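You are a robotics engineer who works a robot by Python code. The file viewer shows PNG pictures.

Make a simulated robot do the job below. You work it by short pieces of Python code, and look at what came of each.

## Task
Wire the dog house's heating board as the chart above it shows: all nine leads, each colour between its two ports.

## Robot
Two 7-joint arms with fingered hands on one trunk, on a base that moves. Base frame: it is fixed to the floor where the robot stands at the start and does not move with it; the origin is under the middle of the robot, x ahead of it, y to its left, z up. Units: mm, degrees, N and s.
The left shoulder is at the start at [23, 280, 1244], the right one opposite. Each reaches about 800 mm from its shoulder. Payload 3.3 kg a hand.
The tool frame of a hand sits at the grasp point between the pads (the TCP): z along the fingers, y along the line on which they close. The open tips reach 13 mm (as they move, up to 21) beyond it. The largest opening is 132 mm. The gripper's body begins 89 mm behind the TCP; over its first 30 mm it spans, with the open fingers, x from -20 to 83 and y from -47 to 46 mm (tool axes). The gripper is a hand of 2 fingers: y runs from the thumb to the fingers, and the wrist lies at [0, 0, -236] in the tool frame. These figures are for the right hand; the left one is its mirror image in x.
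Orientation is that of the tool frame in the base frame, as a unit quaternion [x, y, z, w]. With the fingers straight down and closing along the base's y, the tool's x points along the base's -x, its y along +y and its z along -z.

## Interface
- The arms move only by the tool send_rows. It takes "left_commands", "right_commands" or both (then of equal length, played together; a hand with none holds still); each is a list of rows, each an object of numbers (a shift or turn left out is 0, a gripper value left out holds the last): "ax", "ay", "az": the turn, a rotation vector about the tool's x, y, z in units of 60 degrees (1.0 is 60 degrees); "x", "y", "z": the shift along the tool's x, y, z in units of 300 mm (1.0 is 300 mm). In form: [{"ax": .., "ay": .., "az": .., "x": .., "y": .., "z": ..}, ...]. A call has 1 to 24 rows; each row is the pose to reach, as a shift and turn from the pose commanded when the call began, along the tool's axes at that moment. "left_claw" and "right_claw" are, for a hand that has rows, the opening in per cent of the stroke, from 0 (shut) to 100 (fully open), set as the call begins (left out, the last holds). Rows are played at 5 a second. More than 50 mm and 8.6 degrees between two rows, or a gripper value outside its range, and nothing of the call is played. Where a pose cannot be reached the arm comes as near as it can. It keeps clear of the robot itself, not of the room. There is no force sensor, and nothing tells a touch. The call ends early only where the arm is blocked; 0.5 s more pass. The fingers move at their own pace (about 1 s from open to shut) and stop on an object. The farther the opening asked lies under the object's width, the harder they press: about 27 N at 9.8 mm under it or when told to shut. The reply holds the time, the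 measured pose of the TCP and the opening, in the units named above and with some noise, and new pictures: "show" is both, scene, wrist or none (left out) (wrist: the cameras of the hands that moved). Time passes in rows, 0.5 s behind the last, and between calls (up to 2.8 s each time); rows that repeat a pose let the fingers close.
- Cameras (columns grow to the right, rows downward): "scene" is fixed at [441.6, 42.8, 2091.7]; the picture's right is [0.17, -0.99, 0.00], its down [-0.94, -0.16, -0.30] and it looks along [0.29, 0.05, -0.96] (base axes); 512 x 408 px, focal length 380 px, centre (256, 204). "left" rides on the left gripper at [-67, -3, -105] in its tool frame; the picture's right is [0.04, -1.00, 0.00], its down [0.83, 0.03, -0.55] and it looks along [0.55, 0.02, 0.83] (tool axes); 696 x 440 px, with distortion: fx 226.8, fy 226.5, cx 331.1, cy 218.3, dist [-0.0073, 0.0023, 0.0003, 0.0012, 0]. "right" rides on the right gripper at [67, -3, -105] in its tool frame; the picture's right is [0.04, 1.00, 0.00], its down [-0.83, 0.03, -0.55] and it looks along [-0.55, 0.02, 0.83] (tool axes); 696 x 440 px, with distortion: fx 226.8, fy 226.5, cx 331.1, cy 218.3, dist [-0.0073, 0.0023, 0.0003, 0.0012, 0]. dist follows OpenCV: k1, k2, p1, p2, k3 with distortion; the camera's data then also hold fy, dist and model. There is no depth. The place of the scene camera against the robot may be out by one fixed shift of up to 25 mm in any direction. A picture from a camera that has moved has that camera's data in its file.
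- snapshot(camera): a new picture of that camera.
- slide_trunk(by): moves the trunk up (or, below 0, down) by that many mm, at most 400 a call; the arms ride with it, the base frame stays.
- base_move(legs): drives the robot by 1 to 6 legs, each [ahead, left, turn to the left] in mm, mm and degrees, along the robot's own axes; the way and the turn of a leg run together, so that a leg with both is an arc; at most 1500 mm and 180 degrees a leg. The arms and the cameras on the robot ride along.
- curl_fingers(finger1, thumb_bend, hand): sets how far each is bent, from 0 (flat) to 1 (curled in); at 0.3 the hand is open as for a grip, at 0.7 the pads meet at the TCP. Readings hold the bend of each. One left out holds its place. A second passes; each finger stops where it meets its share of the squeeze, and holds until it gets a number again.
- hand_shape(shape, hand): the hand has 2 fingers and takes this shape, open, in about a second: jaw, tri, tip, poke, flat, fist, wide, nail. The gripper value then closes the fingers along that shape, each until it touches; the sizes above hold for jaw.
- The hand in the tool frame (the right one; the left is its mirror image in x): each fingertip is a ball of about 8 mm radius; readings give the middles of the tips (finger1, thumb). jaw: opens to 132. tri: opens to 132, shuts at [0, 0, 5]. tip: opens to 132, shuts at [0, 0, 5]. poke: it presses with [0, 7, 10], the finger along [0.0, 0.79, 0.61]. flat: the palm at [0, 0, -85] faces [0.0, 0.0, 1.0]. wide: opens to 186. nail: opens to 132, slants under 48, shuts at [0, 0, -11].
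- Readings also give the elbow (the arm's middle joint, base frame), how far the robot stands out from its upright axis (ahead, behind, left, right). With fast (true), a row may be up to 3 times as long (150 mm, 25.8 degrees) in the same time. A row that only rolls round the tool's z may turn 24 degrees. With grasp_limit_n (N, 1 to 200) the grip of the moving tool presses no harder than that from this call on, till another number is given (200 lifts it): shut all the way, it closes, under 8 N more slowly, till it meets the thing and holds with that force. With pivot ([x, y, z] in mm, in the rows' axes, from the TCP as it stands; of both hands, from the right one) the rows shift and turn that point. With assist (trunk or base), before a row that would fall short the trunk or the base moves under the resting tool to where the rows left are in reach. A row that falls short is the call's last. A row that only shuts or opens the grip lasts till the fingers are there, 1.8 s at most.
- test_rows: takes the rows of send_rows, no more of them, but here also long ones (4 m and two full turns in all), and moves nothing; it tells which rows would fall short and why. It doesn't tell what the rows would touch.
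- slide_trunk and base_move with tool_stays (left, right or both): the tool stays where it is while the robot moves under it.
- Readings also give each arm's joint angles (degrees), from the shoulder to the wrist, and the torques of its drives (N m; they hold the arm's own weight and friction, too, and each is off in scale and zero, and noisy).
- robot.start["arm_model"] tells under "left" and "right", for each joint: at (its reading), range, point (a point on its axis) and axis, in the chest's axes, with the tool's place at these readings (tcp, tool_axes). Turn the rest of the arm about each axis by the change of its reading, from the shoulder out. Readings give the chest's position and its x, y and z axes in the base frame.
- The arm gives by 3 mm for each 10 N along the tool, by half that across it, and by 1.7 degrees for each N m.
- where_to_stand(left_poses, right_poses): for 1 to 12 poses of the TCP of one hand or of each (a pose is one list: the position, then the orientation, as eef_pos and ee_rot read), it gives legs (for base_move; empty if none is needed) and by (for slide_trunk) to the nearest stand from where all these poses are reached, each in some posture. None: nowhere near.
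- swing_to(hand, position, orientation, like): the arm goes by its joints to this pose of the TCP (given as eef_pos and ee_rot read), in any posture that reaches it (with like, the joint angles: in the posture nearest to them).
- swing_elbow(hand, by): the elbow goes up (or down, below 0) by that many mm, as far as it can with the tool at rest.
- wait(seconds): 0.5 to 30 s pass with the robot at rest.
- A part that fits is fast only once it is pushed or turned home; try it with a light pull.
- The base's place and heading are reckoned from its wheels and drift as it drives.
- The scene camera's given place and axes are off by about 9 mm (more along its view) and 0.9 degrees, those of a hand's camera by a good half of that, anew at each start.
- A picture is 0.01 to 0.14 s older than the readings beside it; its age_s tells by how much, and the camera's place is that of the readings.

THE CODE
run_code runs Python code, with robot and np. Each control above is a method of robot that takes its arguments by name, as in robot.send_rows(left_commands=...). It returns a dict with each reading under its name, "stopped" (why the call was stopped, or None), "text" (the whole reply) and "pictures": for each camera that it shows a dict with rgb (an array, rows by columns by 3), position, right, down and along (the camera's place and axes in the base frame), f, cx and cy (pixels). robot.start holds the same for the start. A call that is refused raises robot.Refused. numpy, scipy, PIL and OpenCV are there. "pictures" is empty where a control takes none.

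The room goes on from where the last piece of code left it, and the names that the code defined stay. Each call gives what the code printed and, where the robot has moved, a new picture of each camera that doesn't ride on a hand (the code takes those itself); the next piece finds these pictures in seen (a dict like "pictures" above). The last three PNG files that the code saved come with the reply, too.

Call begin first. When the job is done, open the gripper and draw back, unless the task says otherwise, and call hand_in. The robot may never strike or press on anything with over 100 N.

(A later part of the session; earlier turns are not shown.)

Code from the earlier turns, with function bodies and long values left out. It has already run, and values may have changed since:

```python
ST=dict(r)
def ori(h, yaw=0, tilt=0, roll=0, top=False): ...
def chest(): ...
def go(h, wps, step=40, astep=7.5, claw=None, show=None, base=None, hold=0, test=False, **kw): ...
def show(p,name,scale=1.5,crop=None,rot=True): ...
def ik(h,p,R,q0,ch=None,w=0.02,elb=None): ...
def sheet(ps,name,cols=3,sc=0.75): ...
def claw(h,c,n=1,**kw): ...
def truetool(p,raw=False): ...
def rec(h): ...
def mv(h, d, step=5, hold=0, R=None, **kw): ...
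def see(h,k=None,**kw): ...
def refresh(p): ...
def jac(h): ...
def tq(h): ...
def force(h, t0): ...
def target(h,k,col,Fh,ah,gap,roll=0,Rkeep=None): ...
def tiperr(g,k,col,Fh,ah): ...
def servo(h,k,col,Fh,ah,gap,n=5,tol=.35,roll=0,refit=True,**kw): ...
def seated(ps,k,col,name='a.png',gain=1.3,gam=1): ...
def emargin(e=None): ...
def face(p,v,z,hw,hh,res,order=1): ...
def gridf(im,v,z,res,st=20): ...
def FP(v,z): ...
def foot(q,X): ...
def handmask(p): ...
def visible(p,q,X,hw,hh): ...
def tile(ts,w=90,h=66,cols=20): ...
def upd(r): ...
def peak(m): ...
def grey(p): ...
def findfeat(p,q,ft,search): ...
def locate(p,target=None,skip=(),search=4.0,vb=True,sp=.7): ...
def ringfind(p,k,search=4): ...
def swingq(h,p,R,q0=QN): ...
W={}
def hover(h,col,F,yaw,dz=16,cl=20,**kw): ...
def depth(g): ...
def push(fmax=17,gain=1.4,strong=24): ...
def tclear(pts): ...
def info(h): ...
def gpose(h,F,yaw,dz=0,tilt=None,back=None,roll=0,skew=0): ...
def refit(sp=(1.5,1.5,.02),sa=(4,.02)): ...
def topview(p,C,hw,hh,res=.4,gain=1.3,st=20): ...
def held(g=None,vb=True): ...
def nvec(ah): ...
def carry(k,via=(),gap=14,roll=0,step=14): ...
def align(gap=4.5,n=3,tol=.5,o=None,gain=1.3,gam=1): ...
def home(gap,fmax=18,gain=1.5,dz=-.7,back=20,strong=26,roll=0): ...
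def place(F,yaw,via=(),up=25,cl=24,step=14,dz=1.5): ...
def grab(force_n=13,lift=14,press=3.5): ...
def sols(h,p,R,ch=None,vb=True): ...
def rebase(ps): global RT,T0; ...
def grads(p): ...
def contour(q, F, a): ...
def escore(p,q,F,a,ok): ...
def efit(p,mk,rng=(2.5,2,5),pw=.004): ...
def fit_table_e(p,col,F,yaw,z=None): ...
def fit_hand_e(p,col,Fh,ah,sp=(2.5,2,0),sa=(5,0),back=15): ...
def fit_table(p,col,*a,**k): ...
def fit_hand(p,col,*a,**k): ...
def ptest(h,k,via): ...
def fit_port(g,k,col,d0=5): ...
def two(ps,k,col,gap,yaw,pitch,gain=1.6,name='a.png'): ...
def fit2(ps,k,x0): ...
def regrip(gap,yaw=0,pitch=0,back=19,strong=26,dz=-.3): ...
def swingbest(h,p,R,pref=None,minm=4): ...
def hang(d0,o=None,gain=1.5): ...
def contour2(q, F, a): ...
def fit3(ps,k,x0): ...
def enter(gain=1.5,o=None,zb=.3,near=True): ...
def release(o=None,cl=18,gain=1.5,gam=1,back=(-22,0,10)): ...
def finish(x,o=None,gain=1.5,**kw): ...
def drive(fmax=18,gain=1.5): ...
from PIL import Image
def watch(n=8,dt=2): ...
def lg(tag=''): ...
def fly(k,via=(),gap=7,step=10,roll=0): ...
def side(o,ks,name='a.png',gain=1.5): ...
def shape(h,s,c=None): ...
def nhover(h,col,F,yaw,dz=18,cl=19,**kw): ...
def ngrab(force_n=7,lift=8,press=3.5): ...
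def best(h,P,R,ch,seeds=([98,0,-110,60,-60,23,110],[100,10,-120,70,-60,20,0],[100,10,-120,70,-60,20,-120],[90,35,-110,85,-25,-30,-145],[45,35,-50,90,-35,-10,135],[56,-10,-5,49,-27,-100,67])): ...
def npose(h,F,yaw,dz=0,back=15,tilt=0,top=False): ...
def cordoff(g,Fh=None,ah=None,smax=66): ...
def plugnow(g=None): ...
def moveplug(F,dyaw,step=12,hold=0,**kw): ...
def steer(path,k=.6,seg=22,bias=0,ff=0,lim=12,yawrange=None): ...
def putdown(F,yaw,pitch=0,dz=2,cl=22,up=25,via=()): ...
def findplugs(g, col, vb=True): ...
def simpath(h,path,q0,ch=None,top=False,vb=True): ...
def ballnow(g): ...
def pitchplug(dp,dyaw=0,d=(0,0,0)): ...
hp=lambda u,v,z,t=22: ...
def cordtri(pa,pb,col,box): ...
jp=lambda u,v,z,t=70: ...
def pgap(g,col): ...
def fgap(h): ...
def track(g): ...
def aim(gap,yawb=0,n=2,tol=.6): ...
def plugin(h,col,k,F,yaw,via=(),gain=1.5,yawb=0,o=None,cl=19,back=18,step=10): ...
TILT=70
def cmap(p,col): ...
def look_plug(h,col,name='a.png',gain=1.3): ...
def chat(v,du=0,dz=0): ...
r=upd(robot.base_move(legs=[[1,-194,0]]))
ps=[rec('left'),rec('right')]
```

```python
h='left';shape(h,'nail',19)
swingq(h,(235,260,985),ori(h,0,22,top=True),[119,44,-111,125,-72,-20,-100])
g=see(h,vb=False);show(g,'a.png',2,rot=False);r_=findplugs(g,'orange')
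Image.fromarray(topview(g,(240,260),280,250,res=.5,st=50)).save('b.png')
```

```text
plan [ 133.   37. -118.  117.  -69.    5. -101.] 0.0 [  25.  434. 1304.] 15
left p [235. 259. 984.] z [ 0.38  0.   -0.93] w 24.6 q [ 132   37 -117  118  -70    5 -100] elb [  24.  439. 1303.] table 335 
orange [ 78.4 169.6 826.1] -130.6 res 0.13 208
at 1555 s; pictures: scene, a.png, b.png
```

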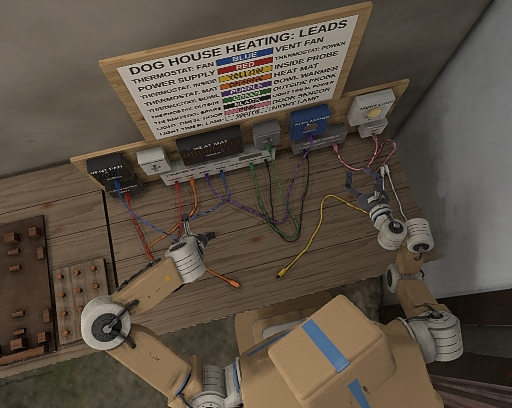

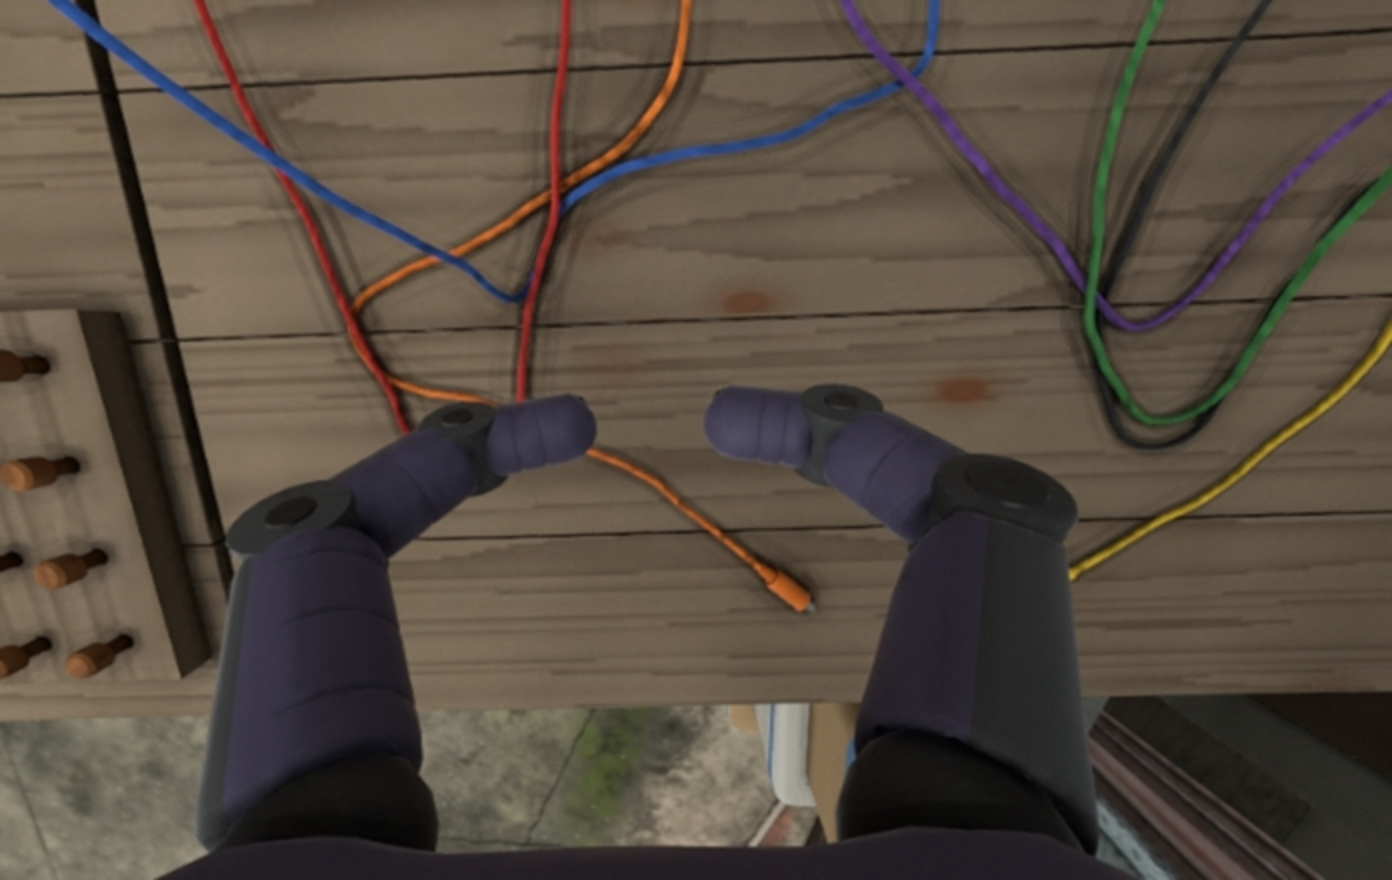

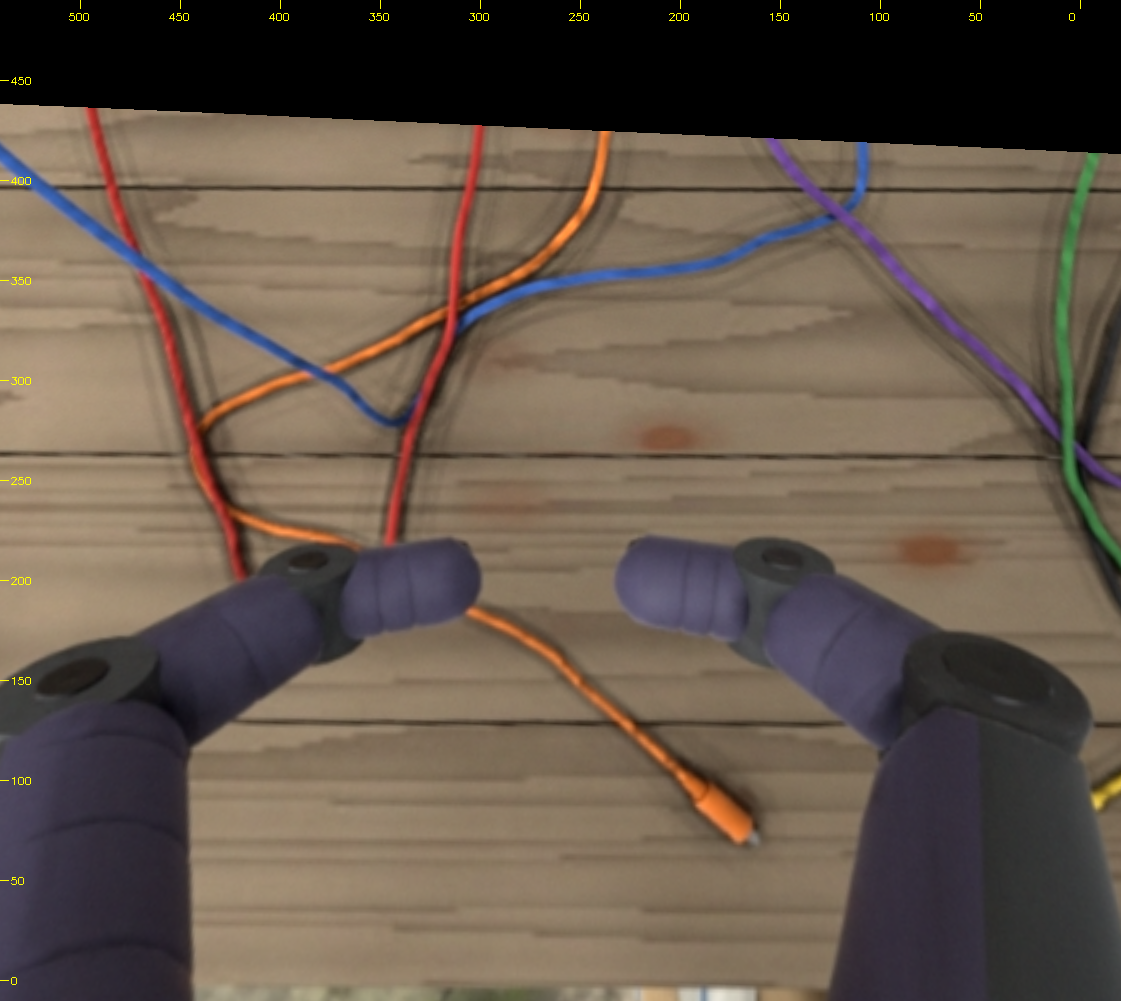

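```python
F,yaw=r_[0]
swingq(h,*npose(h,F,yaw,80),[104,20,-117,120,-66,0,-30])
g=nhover(h,'orange',F,yaw)
ngrab(7,12,press=4.5)
```

```text
plan [ 122.   24. -114.  130.  -64.   13.  -25.] 0.0 [  73.  369. 1282.] 14
left p [ 89. 181. 899.] z [ 0.  0. -1.] w 24.6 q [ 122   23 -114  130  -64   14  -24] elb [  72.  371. 1282.] table 268 
left p [ 89. 182. 835.] z [ 0.  0. -1.] w 24.6 q [ 112   21 -119  128  -62    2  -26] elb [  95.  359. 1237.] table 205 
plug [ 77.8  169.01 826.1 ] -130.4 res 0.15 n 0
touch 6 [-0.69  1.11 -4.68] ball height 7.7 n 0
held [ 13.99  -1.44 -11.02] [ 1.   -0.01  0.  ] w 10.6 ball 6.68 res 0.15 [-1.52  0.02 -2.65]
  held t=1565 w=10.0 [-0.43  0.33  0.89] [[1.1, 10.7, -12.1], [0.0, -14.2, -11.3]]
at 1565 s; pictures: scene, a.png
```

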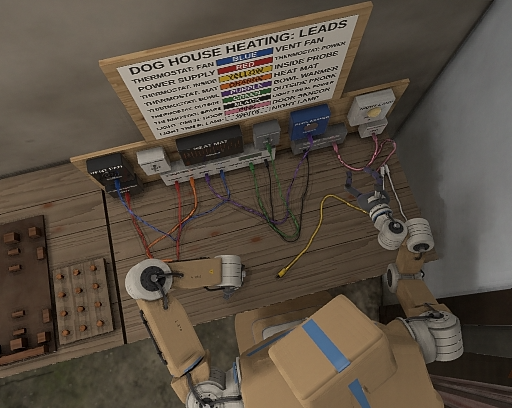

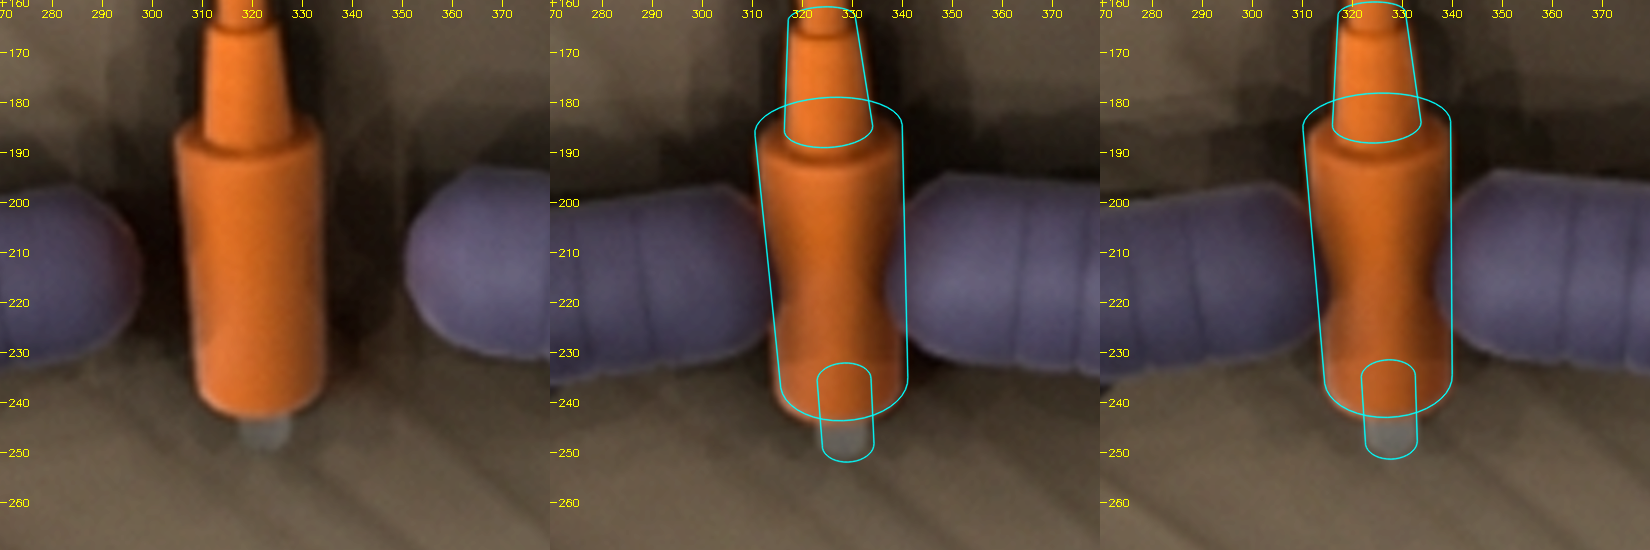

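```python
steer([(85,110,14),(130,75,14),(190,80,14),(245,115,14),(280,155,14)],ff=8,lim=12)
show(W['g'],'a.png',1.6,rot=False)
```

```text
[ 82. 149. 838.] yaw -122 cord 0 w 9.9 [0.1 0.2 0.6]
[ 82. 130. 841.] yaw -115 cord 2 w 9.9 [ 0.1 -0.1 -0. ]
[ 86. 107. 839.] yaw -108 cord 4 w 9.9 [ 0.  -0.1 -0.2]
[100. 101. 841.] yaw -103 cord 5 w 9.9 [-0.  -0.   0.2]
[117.  85. 841.] yaw -97 cord 5 w 9.9 [-0.   0.1 -0.1]
[129.  76. 838.] yaw -93 cord 6 w 9.9 [ 0.1 -0.   0.3]
[150.  77. 840.] yaw -88 cord 3 w 9.9 [ 0.  -0.1 -0.1]
[168.  79. 839.] yaw -82 cord 3 w 9.9 [ 0.1 -0.  -0. ]
[190.  81. 840.] yaw -75 cord 0 w 9.9 [ 0.1 -0.1 -0.7]
[210.  91. 841.] yaw -67 cord -6 w 9.9 [0.2 0.2 0.6]
[225. 104. 840.] yaw -55 cord -5 w 9.9 [-0.3 -0.2 -0.8]
[245. 115. 840.] yaw -43 cord -3 w 10.0 [-0.  -0.1 -0.3]
[257. 130. 840.] yaw -34 cord -3 w 10.0 [-0.   0.   0.2]
[269. 141. 841.] yaw -24 cord -1 w 10.0 [0.  0.  0.3]
[280. 155. 840.] yaw -16 cord 4 w 10.0 [ 0.  -0.1  0.3]
left p [267. 159. 829.] z [ 0.01 -0.01 -1.  ] w 10.0 q [ 100    9 -112   67  -74   14   45] elb [ 114.  297. 1184.] table 200
at 1577 s; pictures: scene, a.png
```

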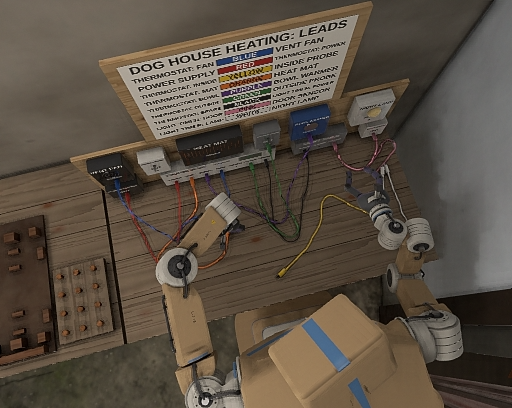

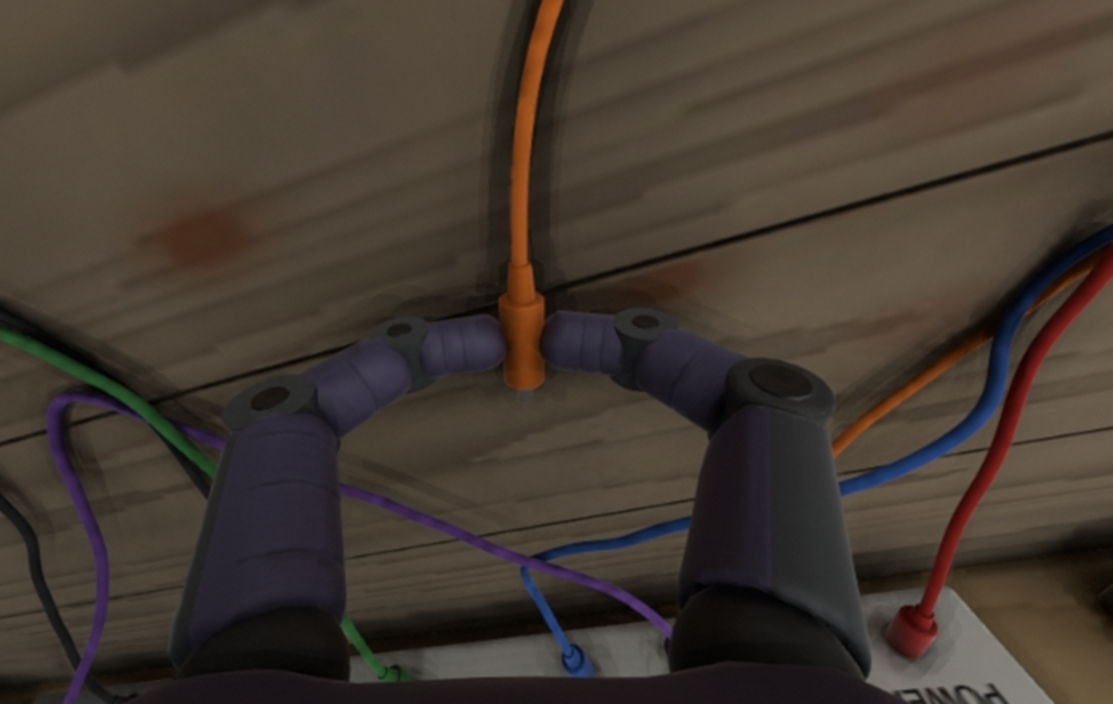

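```python
sols('left',*gpose('left',(305,165,0),-15,0))
P,R=target('left','mat','orange',np.array([-5,0,21]),np.array([-.34,0,.94]),0);print('mat');sols('left',P,R)
putdown((305,165),-10,dz=2,up=30,cl=20)
g=see(h,vb=False);r_=findplugs(g,'orange');show(g,'a.png',1.6,rot=False)
```

```text
[ -3.  14. -23. 115.   8. -36. 100.] elb [-172.  346.  869.] margin 29 table 19 
   [ 33.  42. -83. 113.  45. -43. 126.] elb [-45. 452. 955.] margin 31 table 24 
mat
   [  97.   20. -106.   88.  -37.  -58. -132.] elb [ 108.  350. 1169.] margin 40 table 199 
   [ 105.   15. -119.   88.  -39.  -53. -116.] elb [ 109.  326. 1206.] margin 28 table 199 
   [ 53.  15. -54.  90.  20. -66. 127.] elb [ 57. 332. 985.] margin 38 table 110 
   [  88.   23.  -94.   89.  -32.  -62. -147.] elb [ 104.  365. 1134.] margin 25 table 199 
   [ 44.   4. -41.  89.  34. -61.  99.] elb [ 36. 281. 953.] margin 27 table 78 
left p [291. 169. 818.] z [-0. -0. -1.] w 8.9 q [  97    5 -115   53  -73   19   42] elb [ 114.  277. 1169.] table 189 
  held t=1579 w=8.9 [-0.25  0.47 -0.42] [[0.7, 11.1, -10.6], [0.5, -13.5, -12.1]]
orange [305.8 155.6 826.1] -17.4 res 0.12 134
at 1581 s; pictures: scene, a.png
```

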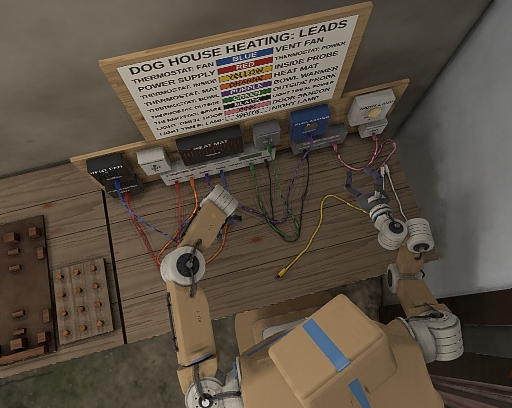

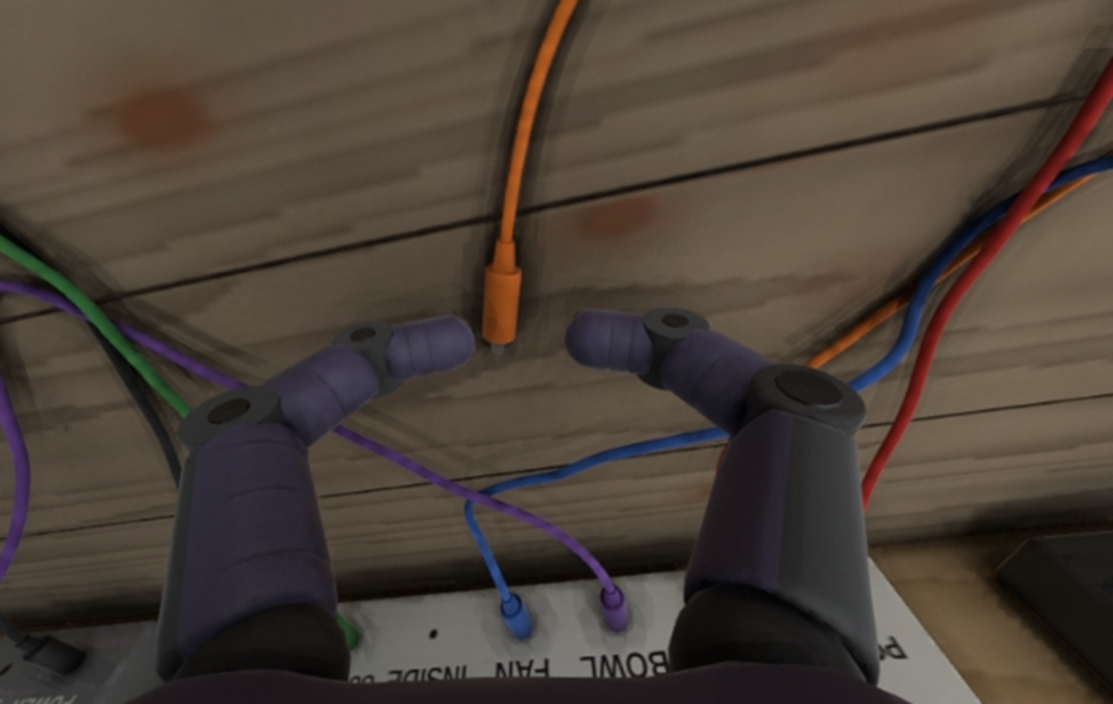

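```python
F,yaw=r_[0]
mv(h,[-50,20,80],step=25)
shape(h,'jaw',40)
swingq(h,*gpose(h,F,yaw,105),[40,38,-70,110,30,-55,130])
g=see(h,vb=False);r_=findplugs(g,'orange');show(g,'a.png',1.6,rot=False)
q,e,pts,m=ik(h,*gpose(h,F,yaw,0),np.array(ST['left_joint angles']),w=.05);print(q.round(0),round(m),round(tclear(pts)),[p.round(0).tolist() for p in pts[3:7]])
```

```text
plan [ 34.  45. -63. 129.  22. -59. 132.] 0.1 [-42. 467. 973.] 15
left p [284. 162. 935.] z [ 0.9  -0.28 -0.34] w 52.5 q [ 31  43 -60 130  24 -60 127] elb [-48. 462. 959.] table 87 
orange [305.4 156.4 826.1] -17.0 res 0.12 149
[ 21.  38. -64. 113.  32. -40. 122.] 31 26 [[-80.0, 443.0, 930.0], [17.0, 271.0, 894.0], [71.0, 229.0, 911.0], [121.0, 214.0, 892.0]]
at 1590 s; pictures: scene, a.png
```

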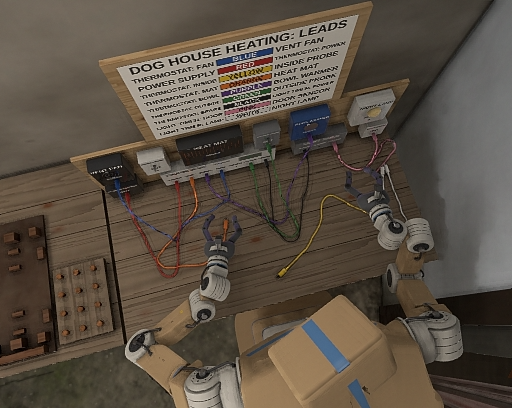

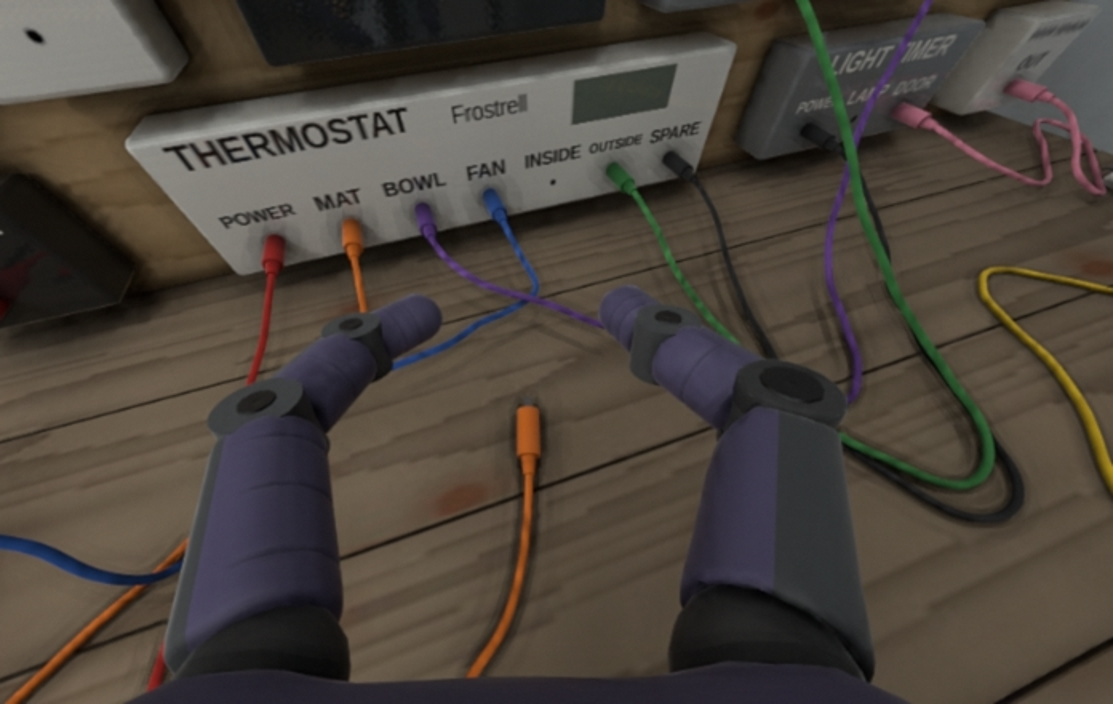

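```python
F,yaw=r_[0]
via=[((310,157,900),ori(h,-15,TILT,top=True)),((350,150,965),ori(h,-8,TILT,top=True)),((390,143,988),ori(h,-2,TILT,top=True))]
x=plugin(h,'orange','mat',F,yaw,via=via,gain=2.2);print(x)
```

```text
left p [284. 162. 847.] z [ 0.9  -0.27 -0.34] w 26.9 q [ 23  39 -65 117  34 -44 121] elb [-73. 448. 932.] table 40 
plug [305.65 156.12 826.1 ] -17.3 res 0.11 n 6
every row is in reach
plug [307.5  156.69 826.1 ] -17.2 res 0.12 n 0
touch 4 [ 1.31 -0.26 -6.69] ball height 8.0 n 0 roll -0.1
held [-3.93 -0.38 22.29] [-0.34 -0.    0.94] w 7.9 ball 7.6 res 0.12 [ 1.35  2.14 -7.97]
  held t=1599 w=7.0 [ 0.14  0.77 -2.42] [[-0.3, 12.9, 5.2], [0.6, -11.5, 4.8]]
[ 0.81 -0.04 -0.29] gap 17.3/17.3 cord 10
[ 0.07 -0.08 -0.36] gap 17.2/17.3 cord 11
[0.19 0.02 1.13] gap 17.0/17.3 cord 11
left p [438. 141. 987.] z [ 0.94  0.03 -0.35] w 7.8 q [ 52  13 -56  92  34 -69 116] elb [ 55. 320. 980.] table 106 
 arrived [0.82 0.08 0.39] gap px 16.7
 aim [-7.    1.03 -0.5 ] [ 0.16 -0.36] 10
 aim [-5.11 -0.18 -0.92] [0.12 0.03] 11
 aim [-6.63  0.7   0.53] [-0.3  -0.06] 11
16.766563415527344 17.302629470825195 8.91024628860461
 near [-1.04 -0.65 -0.03]
 f [-1.39  0.57  0.34] hand [ 1.8   0.49 -0.75] plug [ 1.74  0.52 -0.46] slip -0.1 yaw 0.0 lost 0.2
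 f [1.17 0.03 0.61] hand [ 3.46 -0.29  0.38] plug [2.   0.48 0.66] slip -1.5 yaw 1.7 lost 2.2
 f [3.49 0.38 0.46] hand [ 5.61 -0.41  0.28] plug [3.54 0.57 0.56] slip -2.1 yaw 2.5 lost 2.8
 f [5.44 0.2  0.68] hand [ 7.39 -0.63  1.08] plug [4.19 0.48 1.36] slip -3.2 yaw 3.0 lost 4.4
hang gap,yaw,pitch [ 5.19  0.63  6.19  0.06 -0.01] -3.08
[ 5.19  0.63  6.19  0.06 -0.01]
at 1614 s; pictures: scene, a.png, c.png, b.png
```

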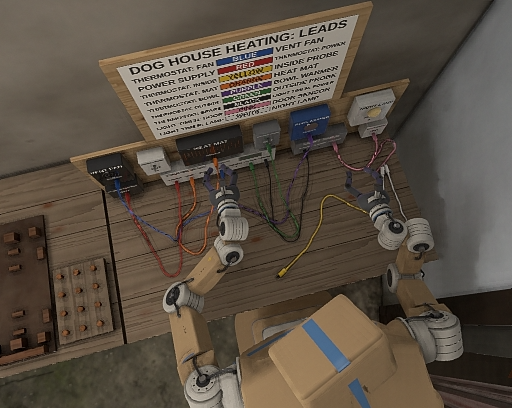

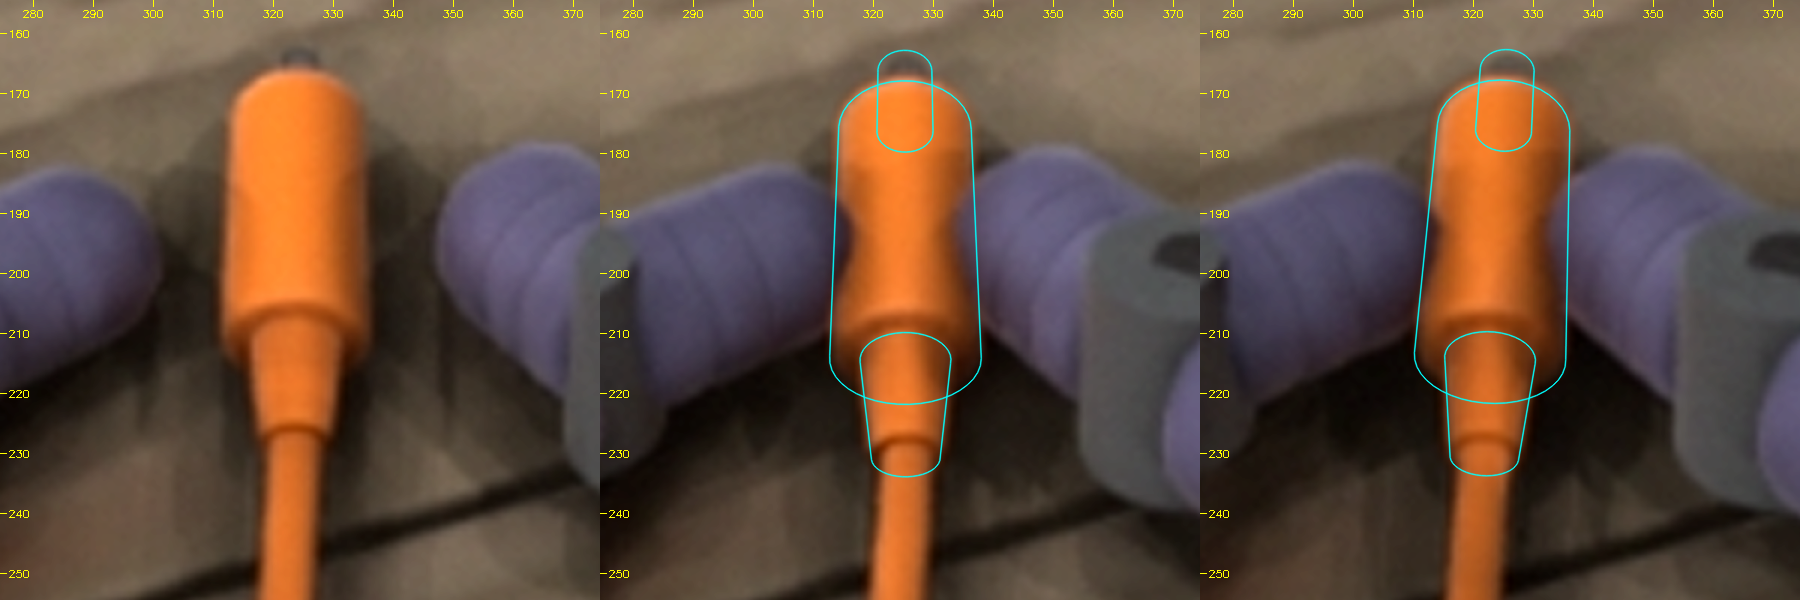

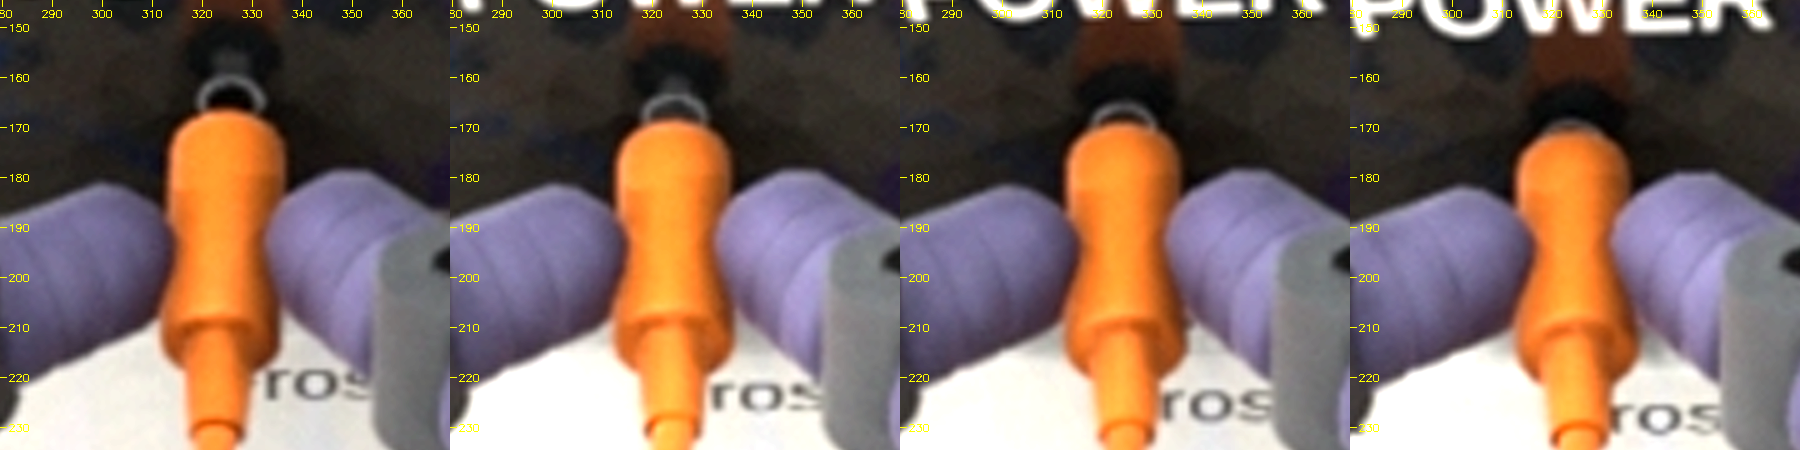

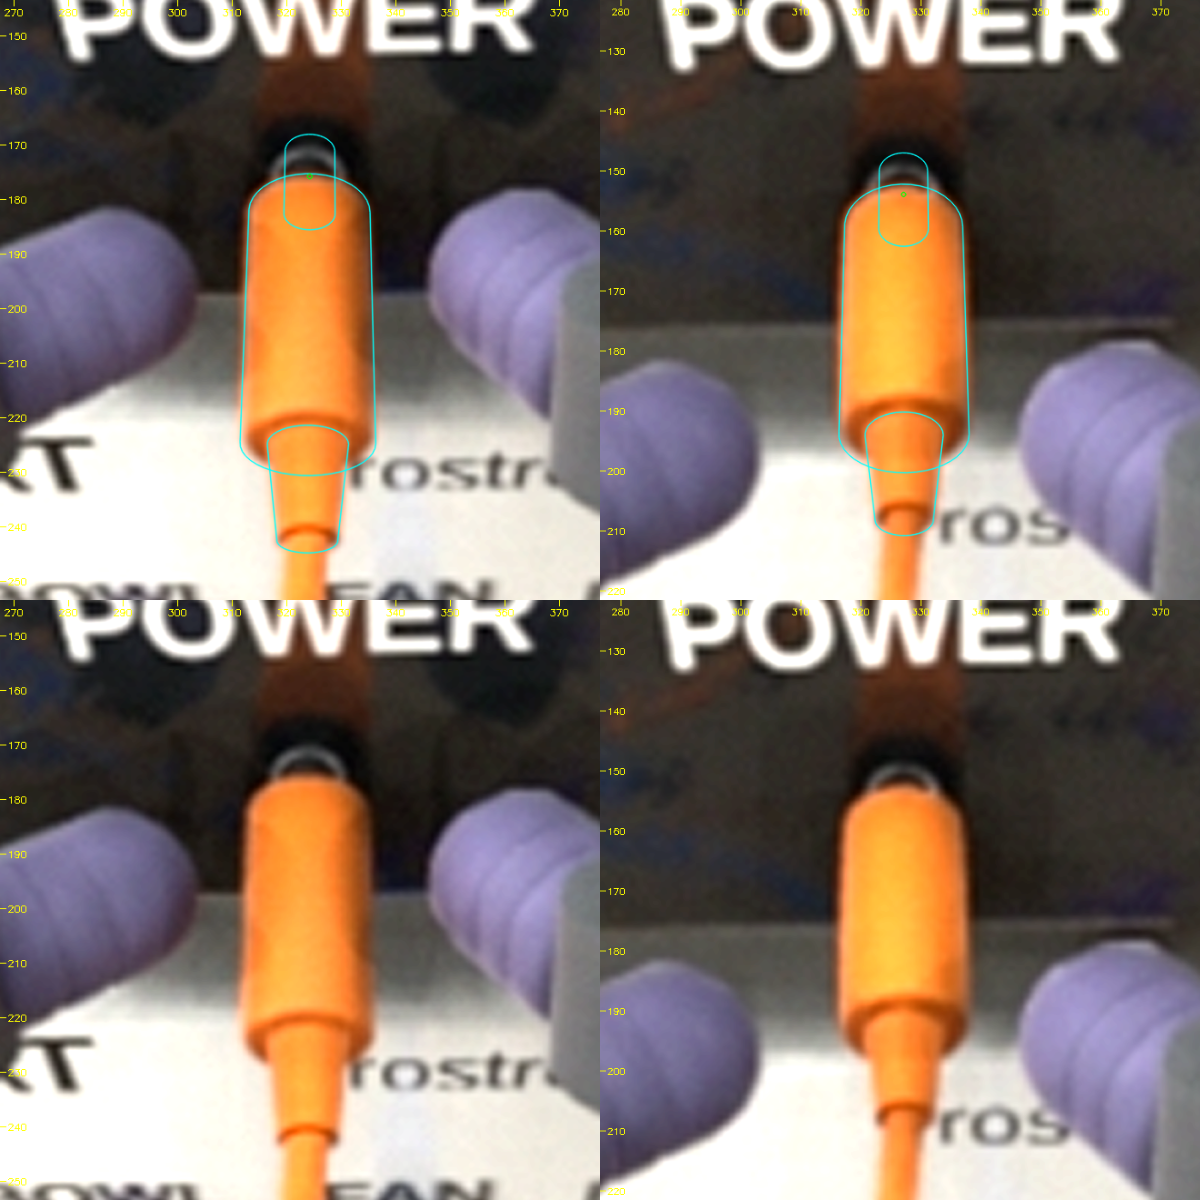

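```python
ok=finish(x,None,2.0,back=20,tilt=66);print(ok)
```

```text
regrip off [-0.66 -0.1   0.4 ] 9
closed [-1.87  0.02 -0.2 ] 7.9
levelled (array([ 4.13,  0.57, -0.02]), array([-0.25,  0.39])) [-2.11  0.28 -0.56]
 f [ 5.29 -0.18  0.22] hand [-4.78  0.55  0.04] plug gap 5.1 slip -0.3
 f [10.75 -0.65  0.23] hand [-2.94  0.4   0.31] plug gap 3.8 slip -0.9
 f [ 9.55 -0.29  0.57] hand [-0.52  0.04  0.01] plug gap 0.4 slip 0.1
 f [13.38 -0.9   2.09] hand [ 1.58 -0.3   0.51] plug gap -1.7 slip 0.2
 f [19.26 -0.58  3.51] hand [ 2.05 -0.45  0.74] plug gap -1.6 slip -0.4
unloaded 7.1 [6.89 2.19 1.14]
hang gap,yaw,pitch [ 1.28 -3.49 -2.75  0.21  0.01] -2.86
True
at 1624 s; pictures: scene, a.png, b.png
```

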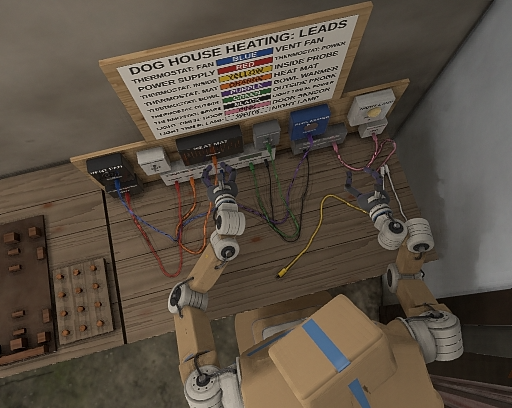

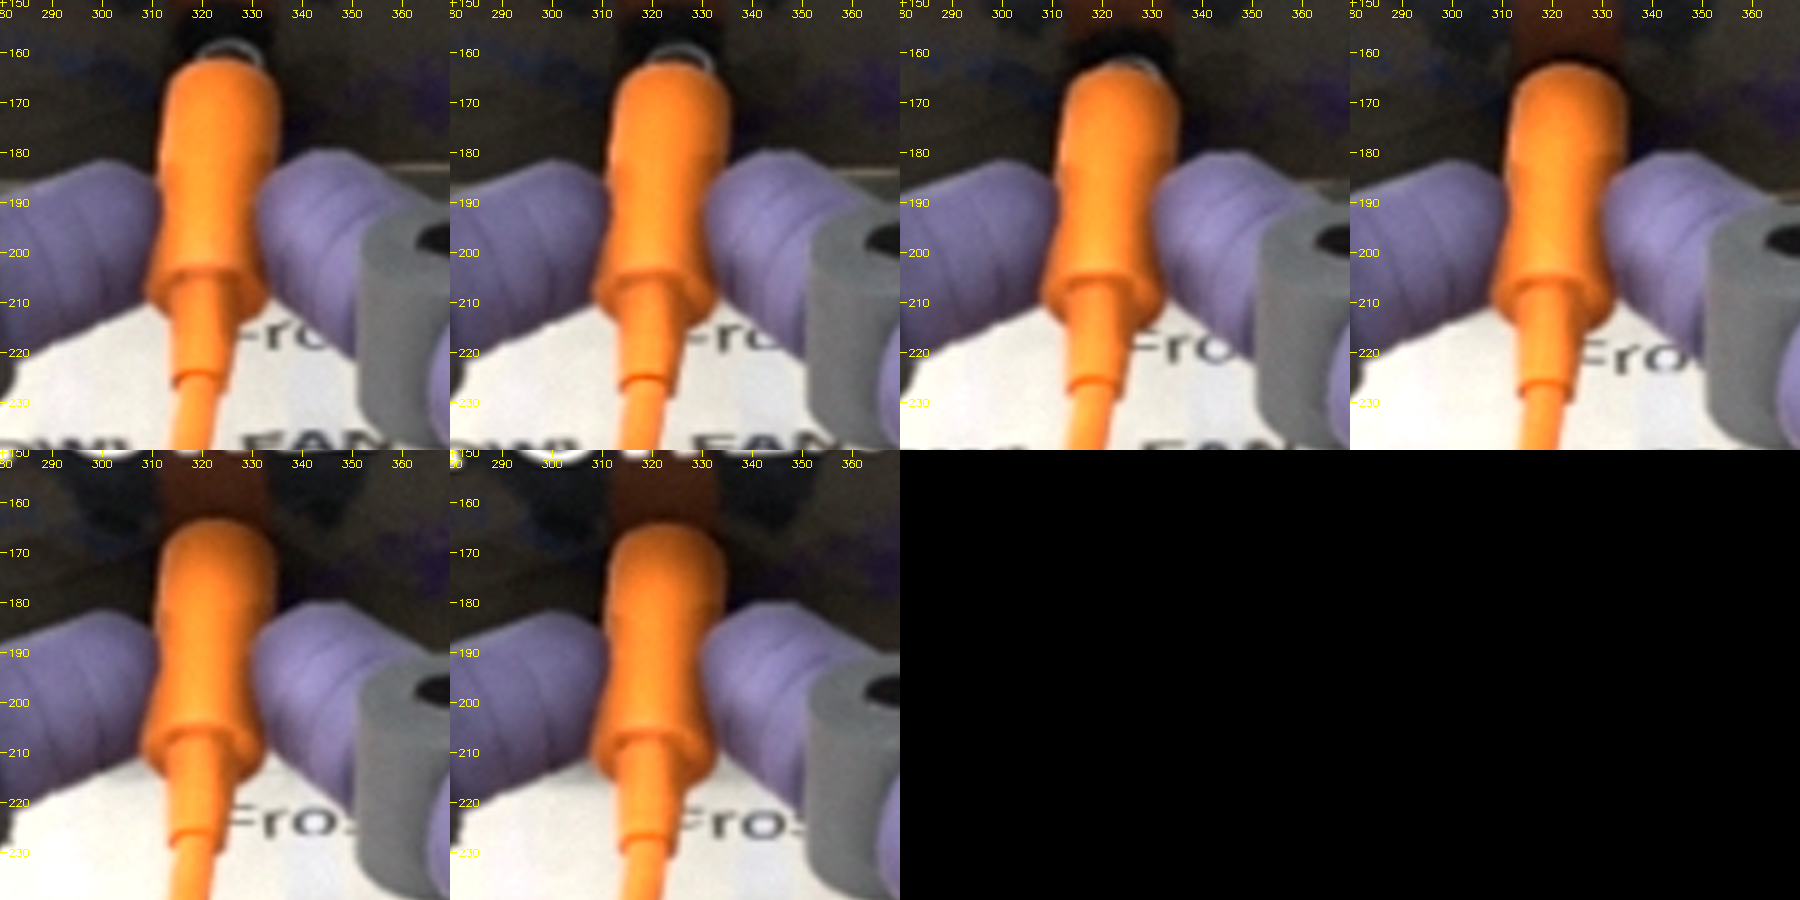

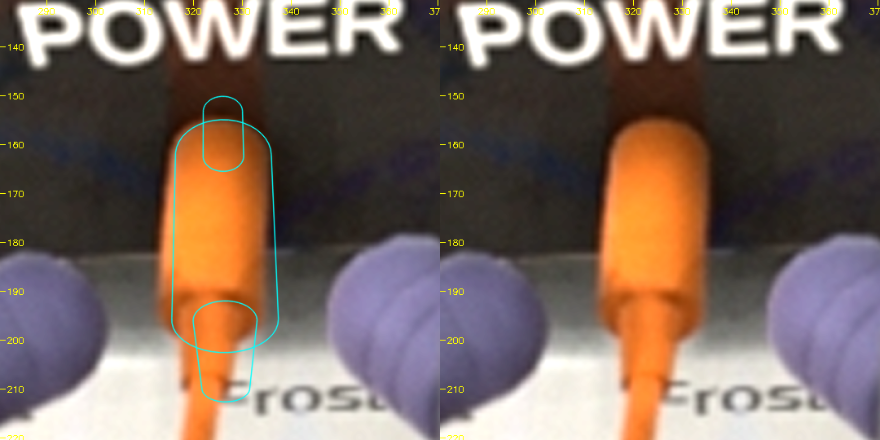

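```python
mv(h,[-35,0,40],step=15);mv(h,[-40,40,10],step=15);claw(h,10,3)
p,R=np.array([400,225,1018.]),ori('left',-72,72,top=True)
S=sols(h,p,R)
print(go(h,(p,R),test=True)['text'].split('\n')[0])
```

```text
[  92.   37. -125.   40.   36.   62. -158.] elb [  75.  431. 1140.] margin 14 table 211 
   [ 90.  36. -89.  37. -42.  62. 140.] elb [  80.  424. 1146.] margin 32 table 223 
left hand would fall short: row 3, 4, 5, 6, 7, 8, 9, 10 (row 3: the arm would meet the robot's body; short by 8.0 mm and 9.0 degrees; another posture of the arm reaches the last pose; with assist the robot looks for a place from which the rows are in reach)
at 1628 s; pictures: scene
```

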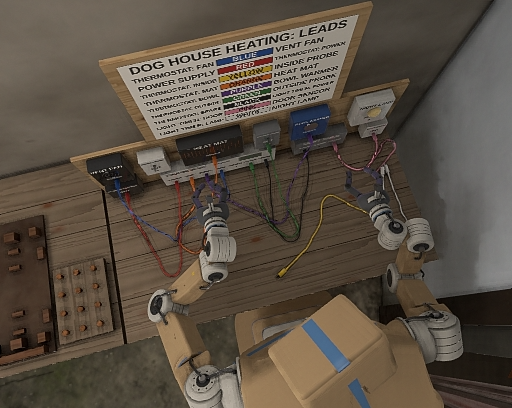

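```python
swingq(h,(335,225,1060),R,[90,36,-89,50,-42,62,140])
go(h,(p,R),step=15,hold=1);info(h)
o=see(h);side(o,[('mat','orange'),('outprobe','green')],'a.png',1.8);show(o,'b.png',2,rot=False)
```

```text
plan [ 82.  54. -65.  72. -52.  43. 145.] 0.0 [  22.  496. 1133.] 27
left p [ 336.  227. 1059.] z [ 0.3  -0.9  -0.31] w 12.6 q [ 79  53 -59  73 -55  40 144] elb [  23.  503. 1127.] table 251 
left p [ 400.  224. 1019.] z [ 0.29 -0.91 -0.31] w 12.6 q [ 90  35 -86  35 -50  61 134] elb [  82.  419. 1150.] table 228 
left loc [-0.11  0.46  0.3 ] [ 0.03  0.04 -0.01] n 6 rms 0.11 []
at 1633 s; pictures: scene, a.png, b.png
```

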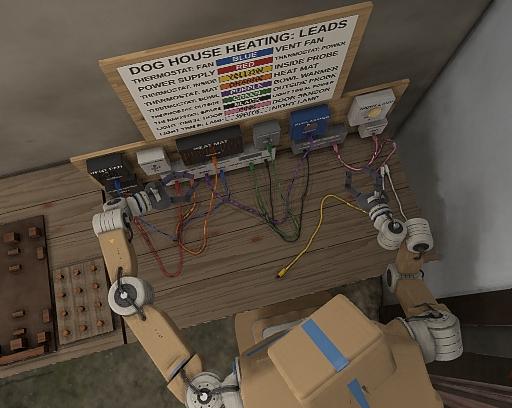

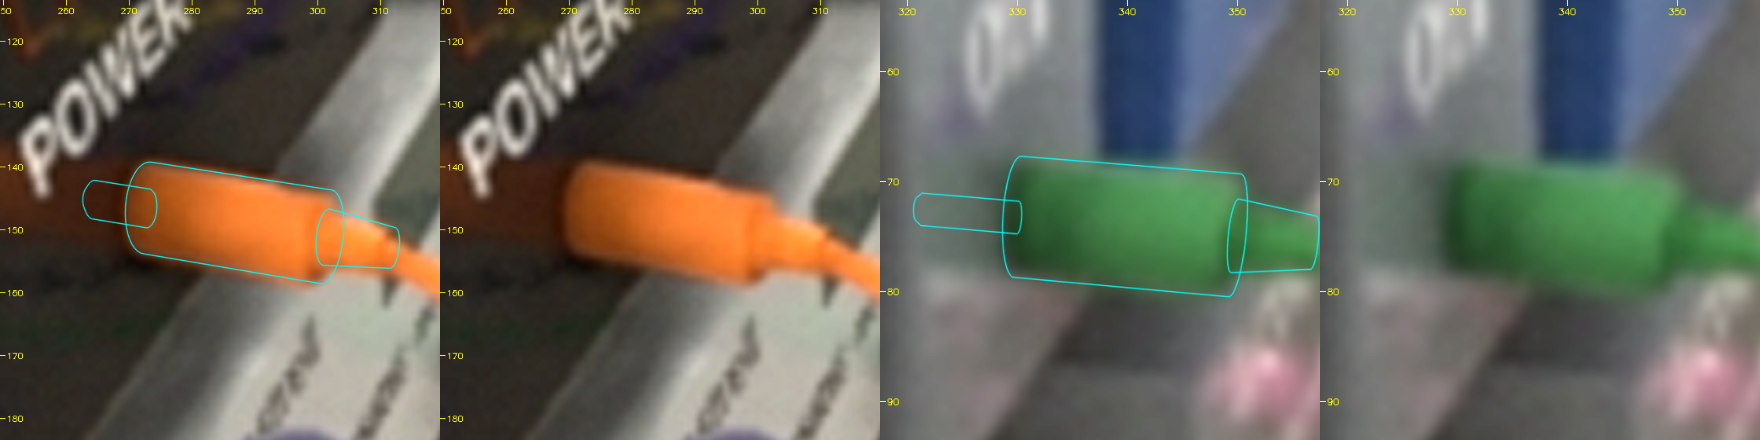

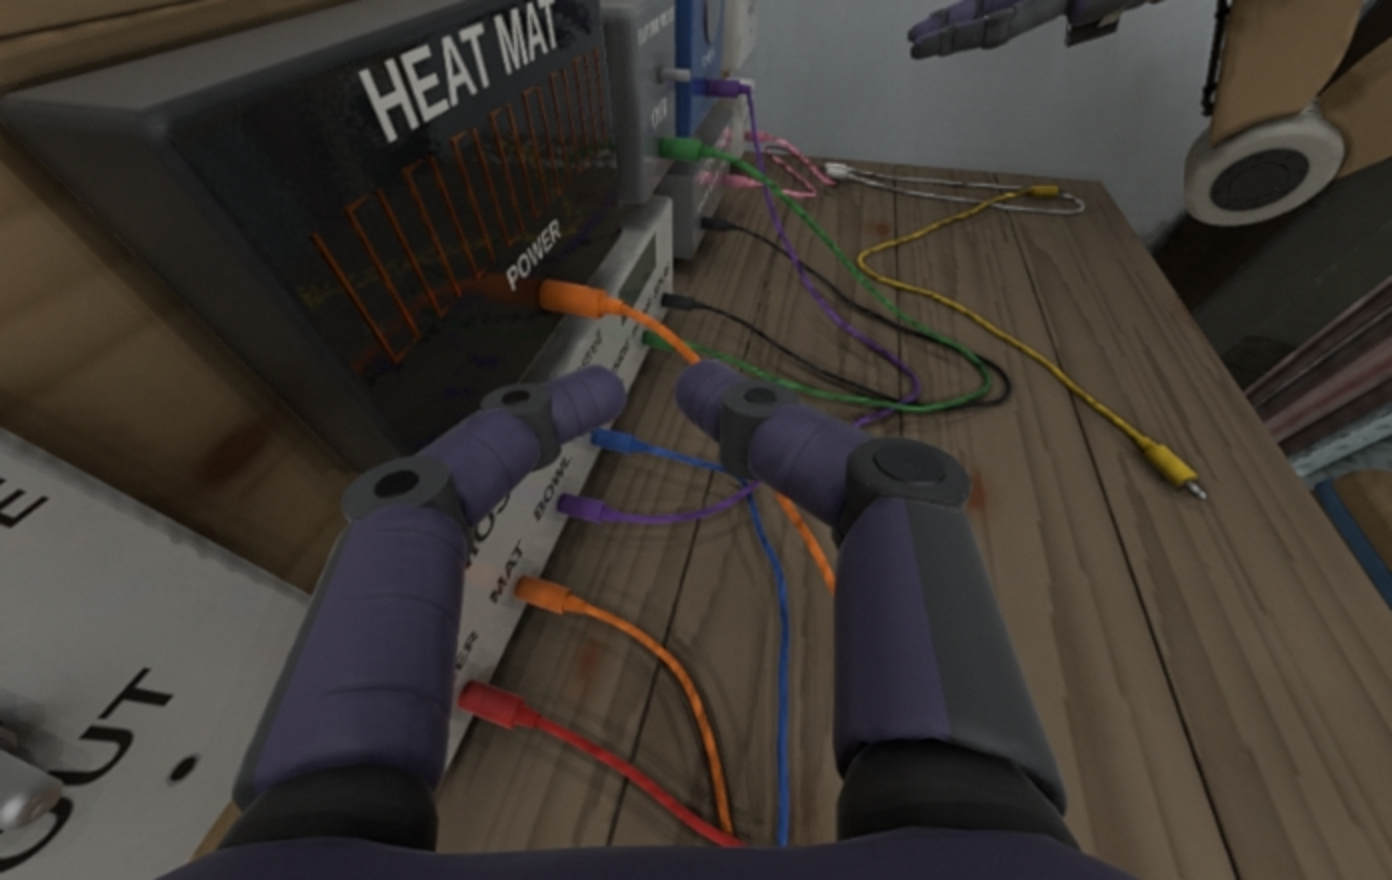

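```python
side(o,[('tpower','red'),('tmat','orange'),('tbowl','purple'),('tfan','blue'),('tout','green'),('tspare','black')],'b.png',1.8)
mv(h,[-90,0,40],step=20)
shape(h,'nail',19)
swingq(h,*npose(h,(74,26),117,90,top=True),[115,-5,-112,105,-64,8,49])
g=see(h,vb=False);r_=findplugs(g,'yellow');show(g,'a.png',1.6,rot=False)
```

```text
plan [ 121.   -8. -108.  104.  -62.   23.   52.] 0.0 [  74.  209. 1286.] 15
left p [ 82.  12. 908.] z [-0.  0. -1.] w 26.1 q [ 119   -8 -105  104  -65   22   52] elb [  79.  212. 1280.] table 279 
yellow [  64.3 -447.4  826.1] -160.1 res 0.17 574
yellow [ 75.6  25.7 826.1] 116.7 res 0.11 147
at 1642 s; pictures: scene, b.png, a.png
```

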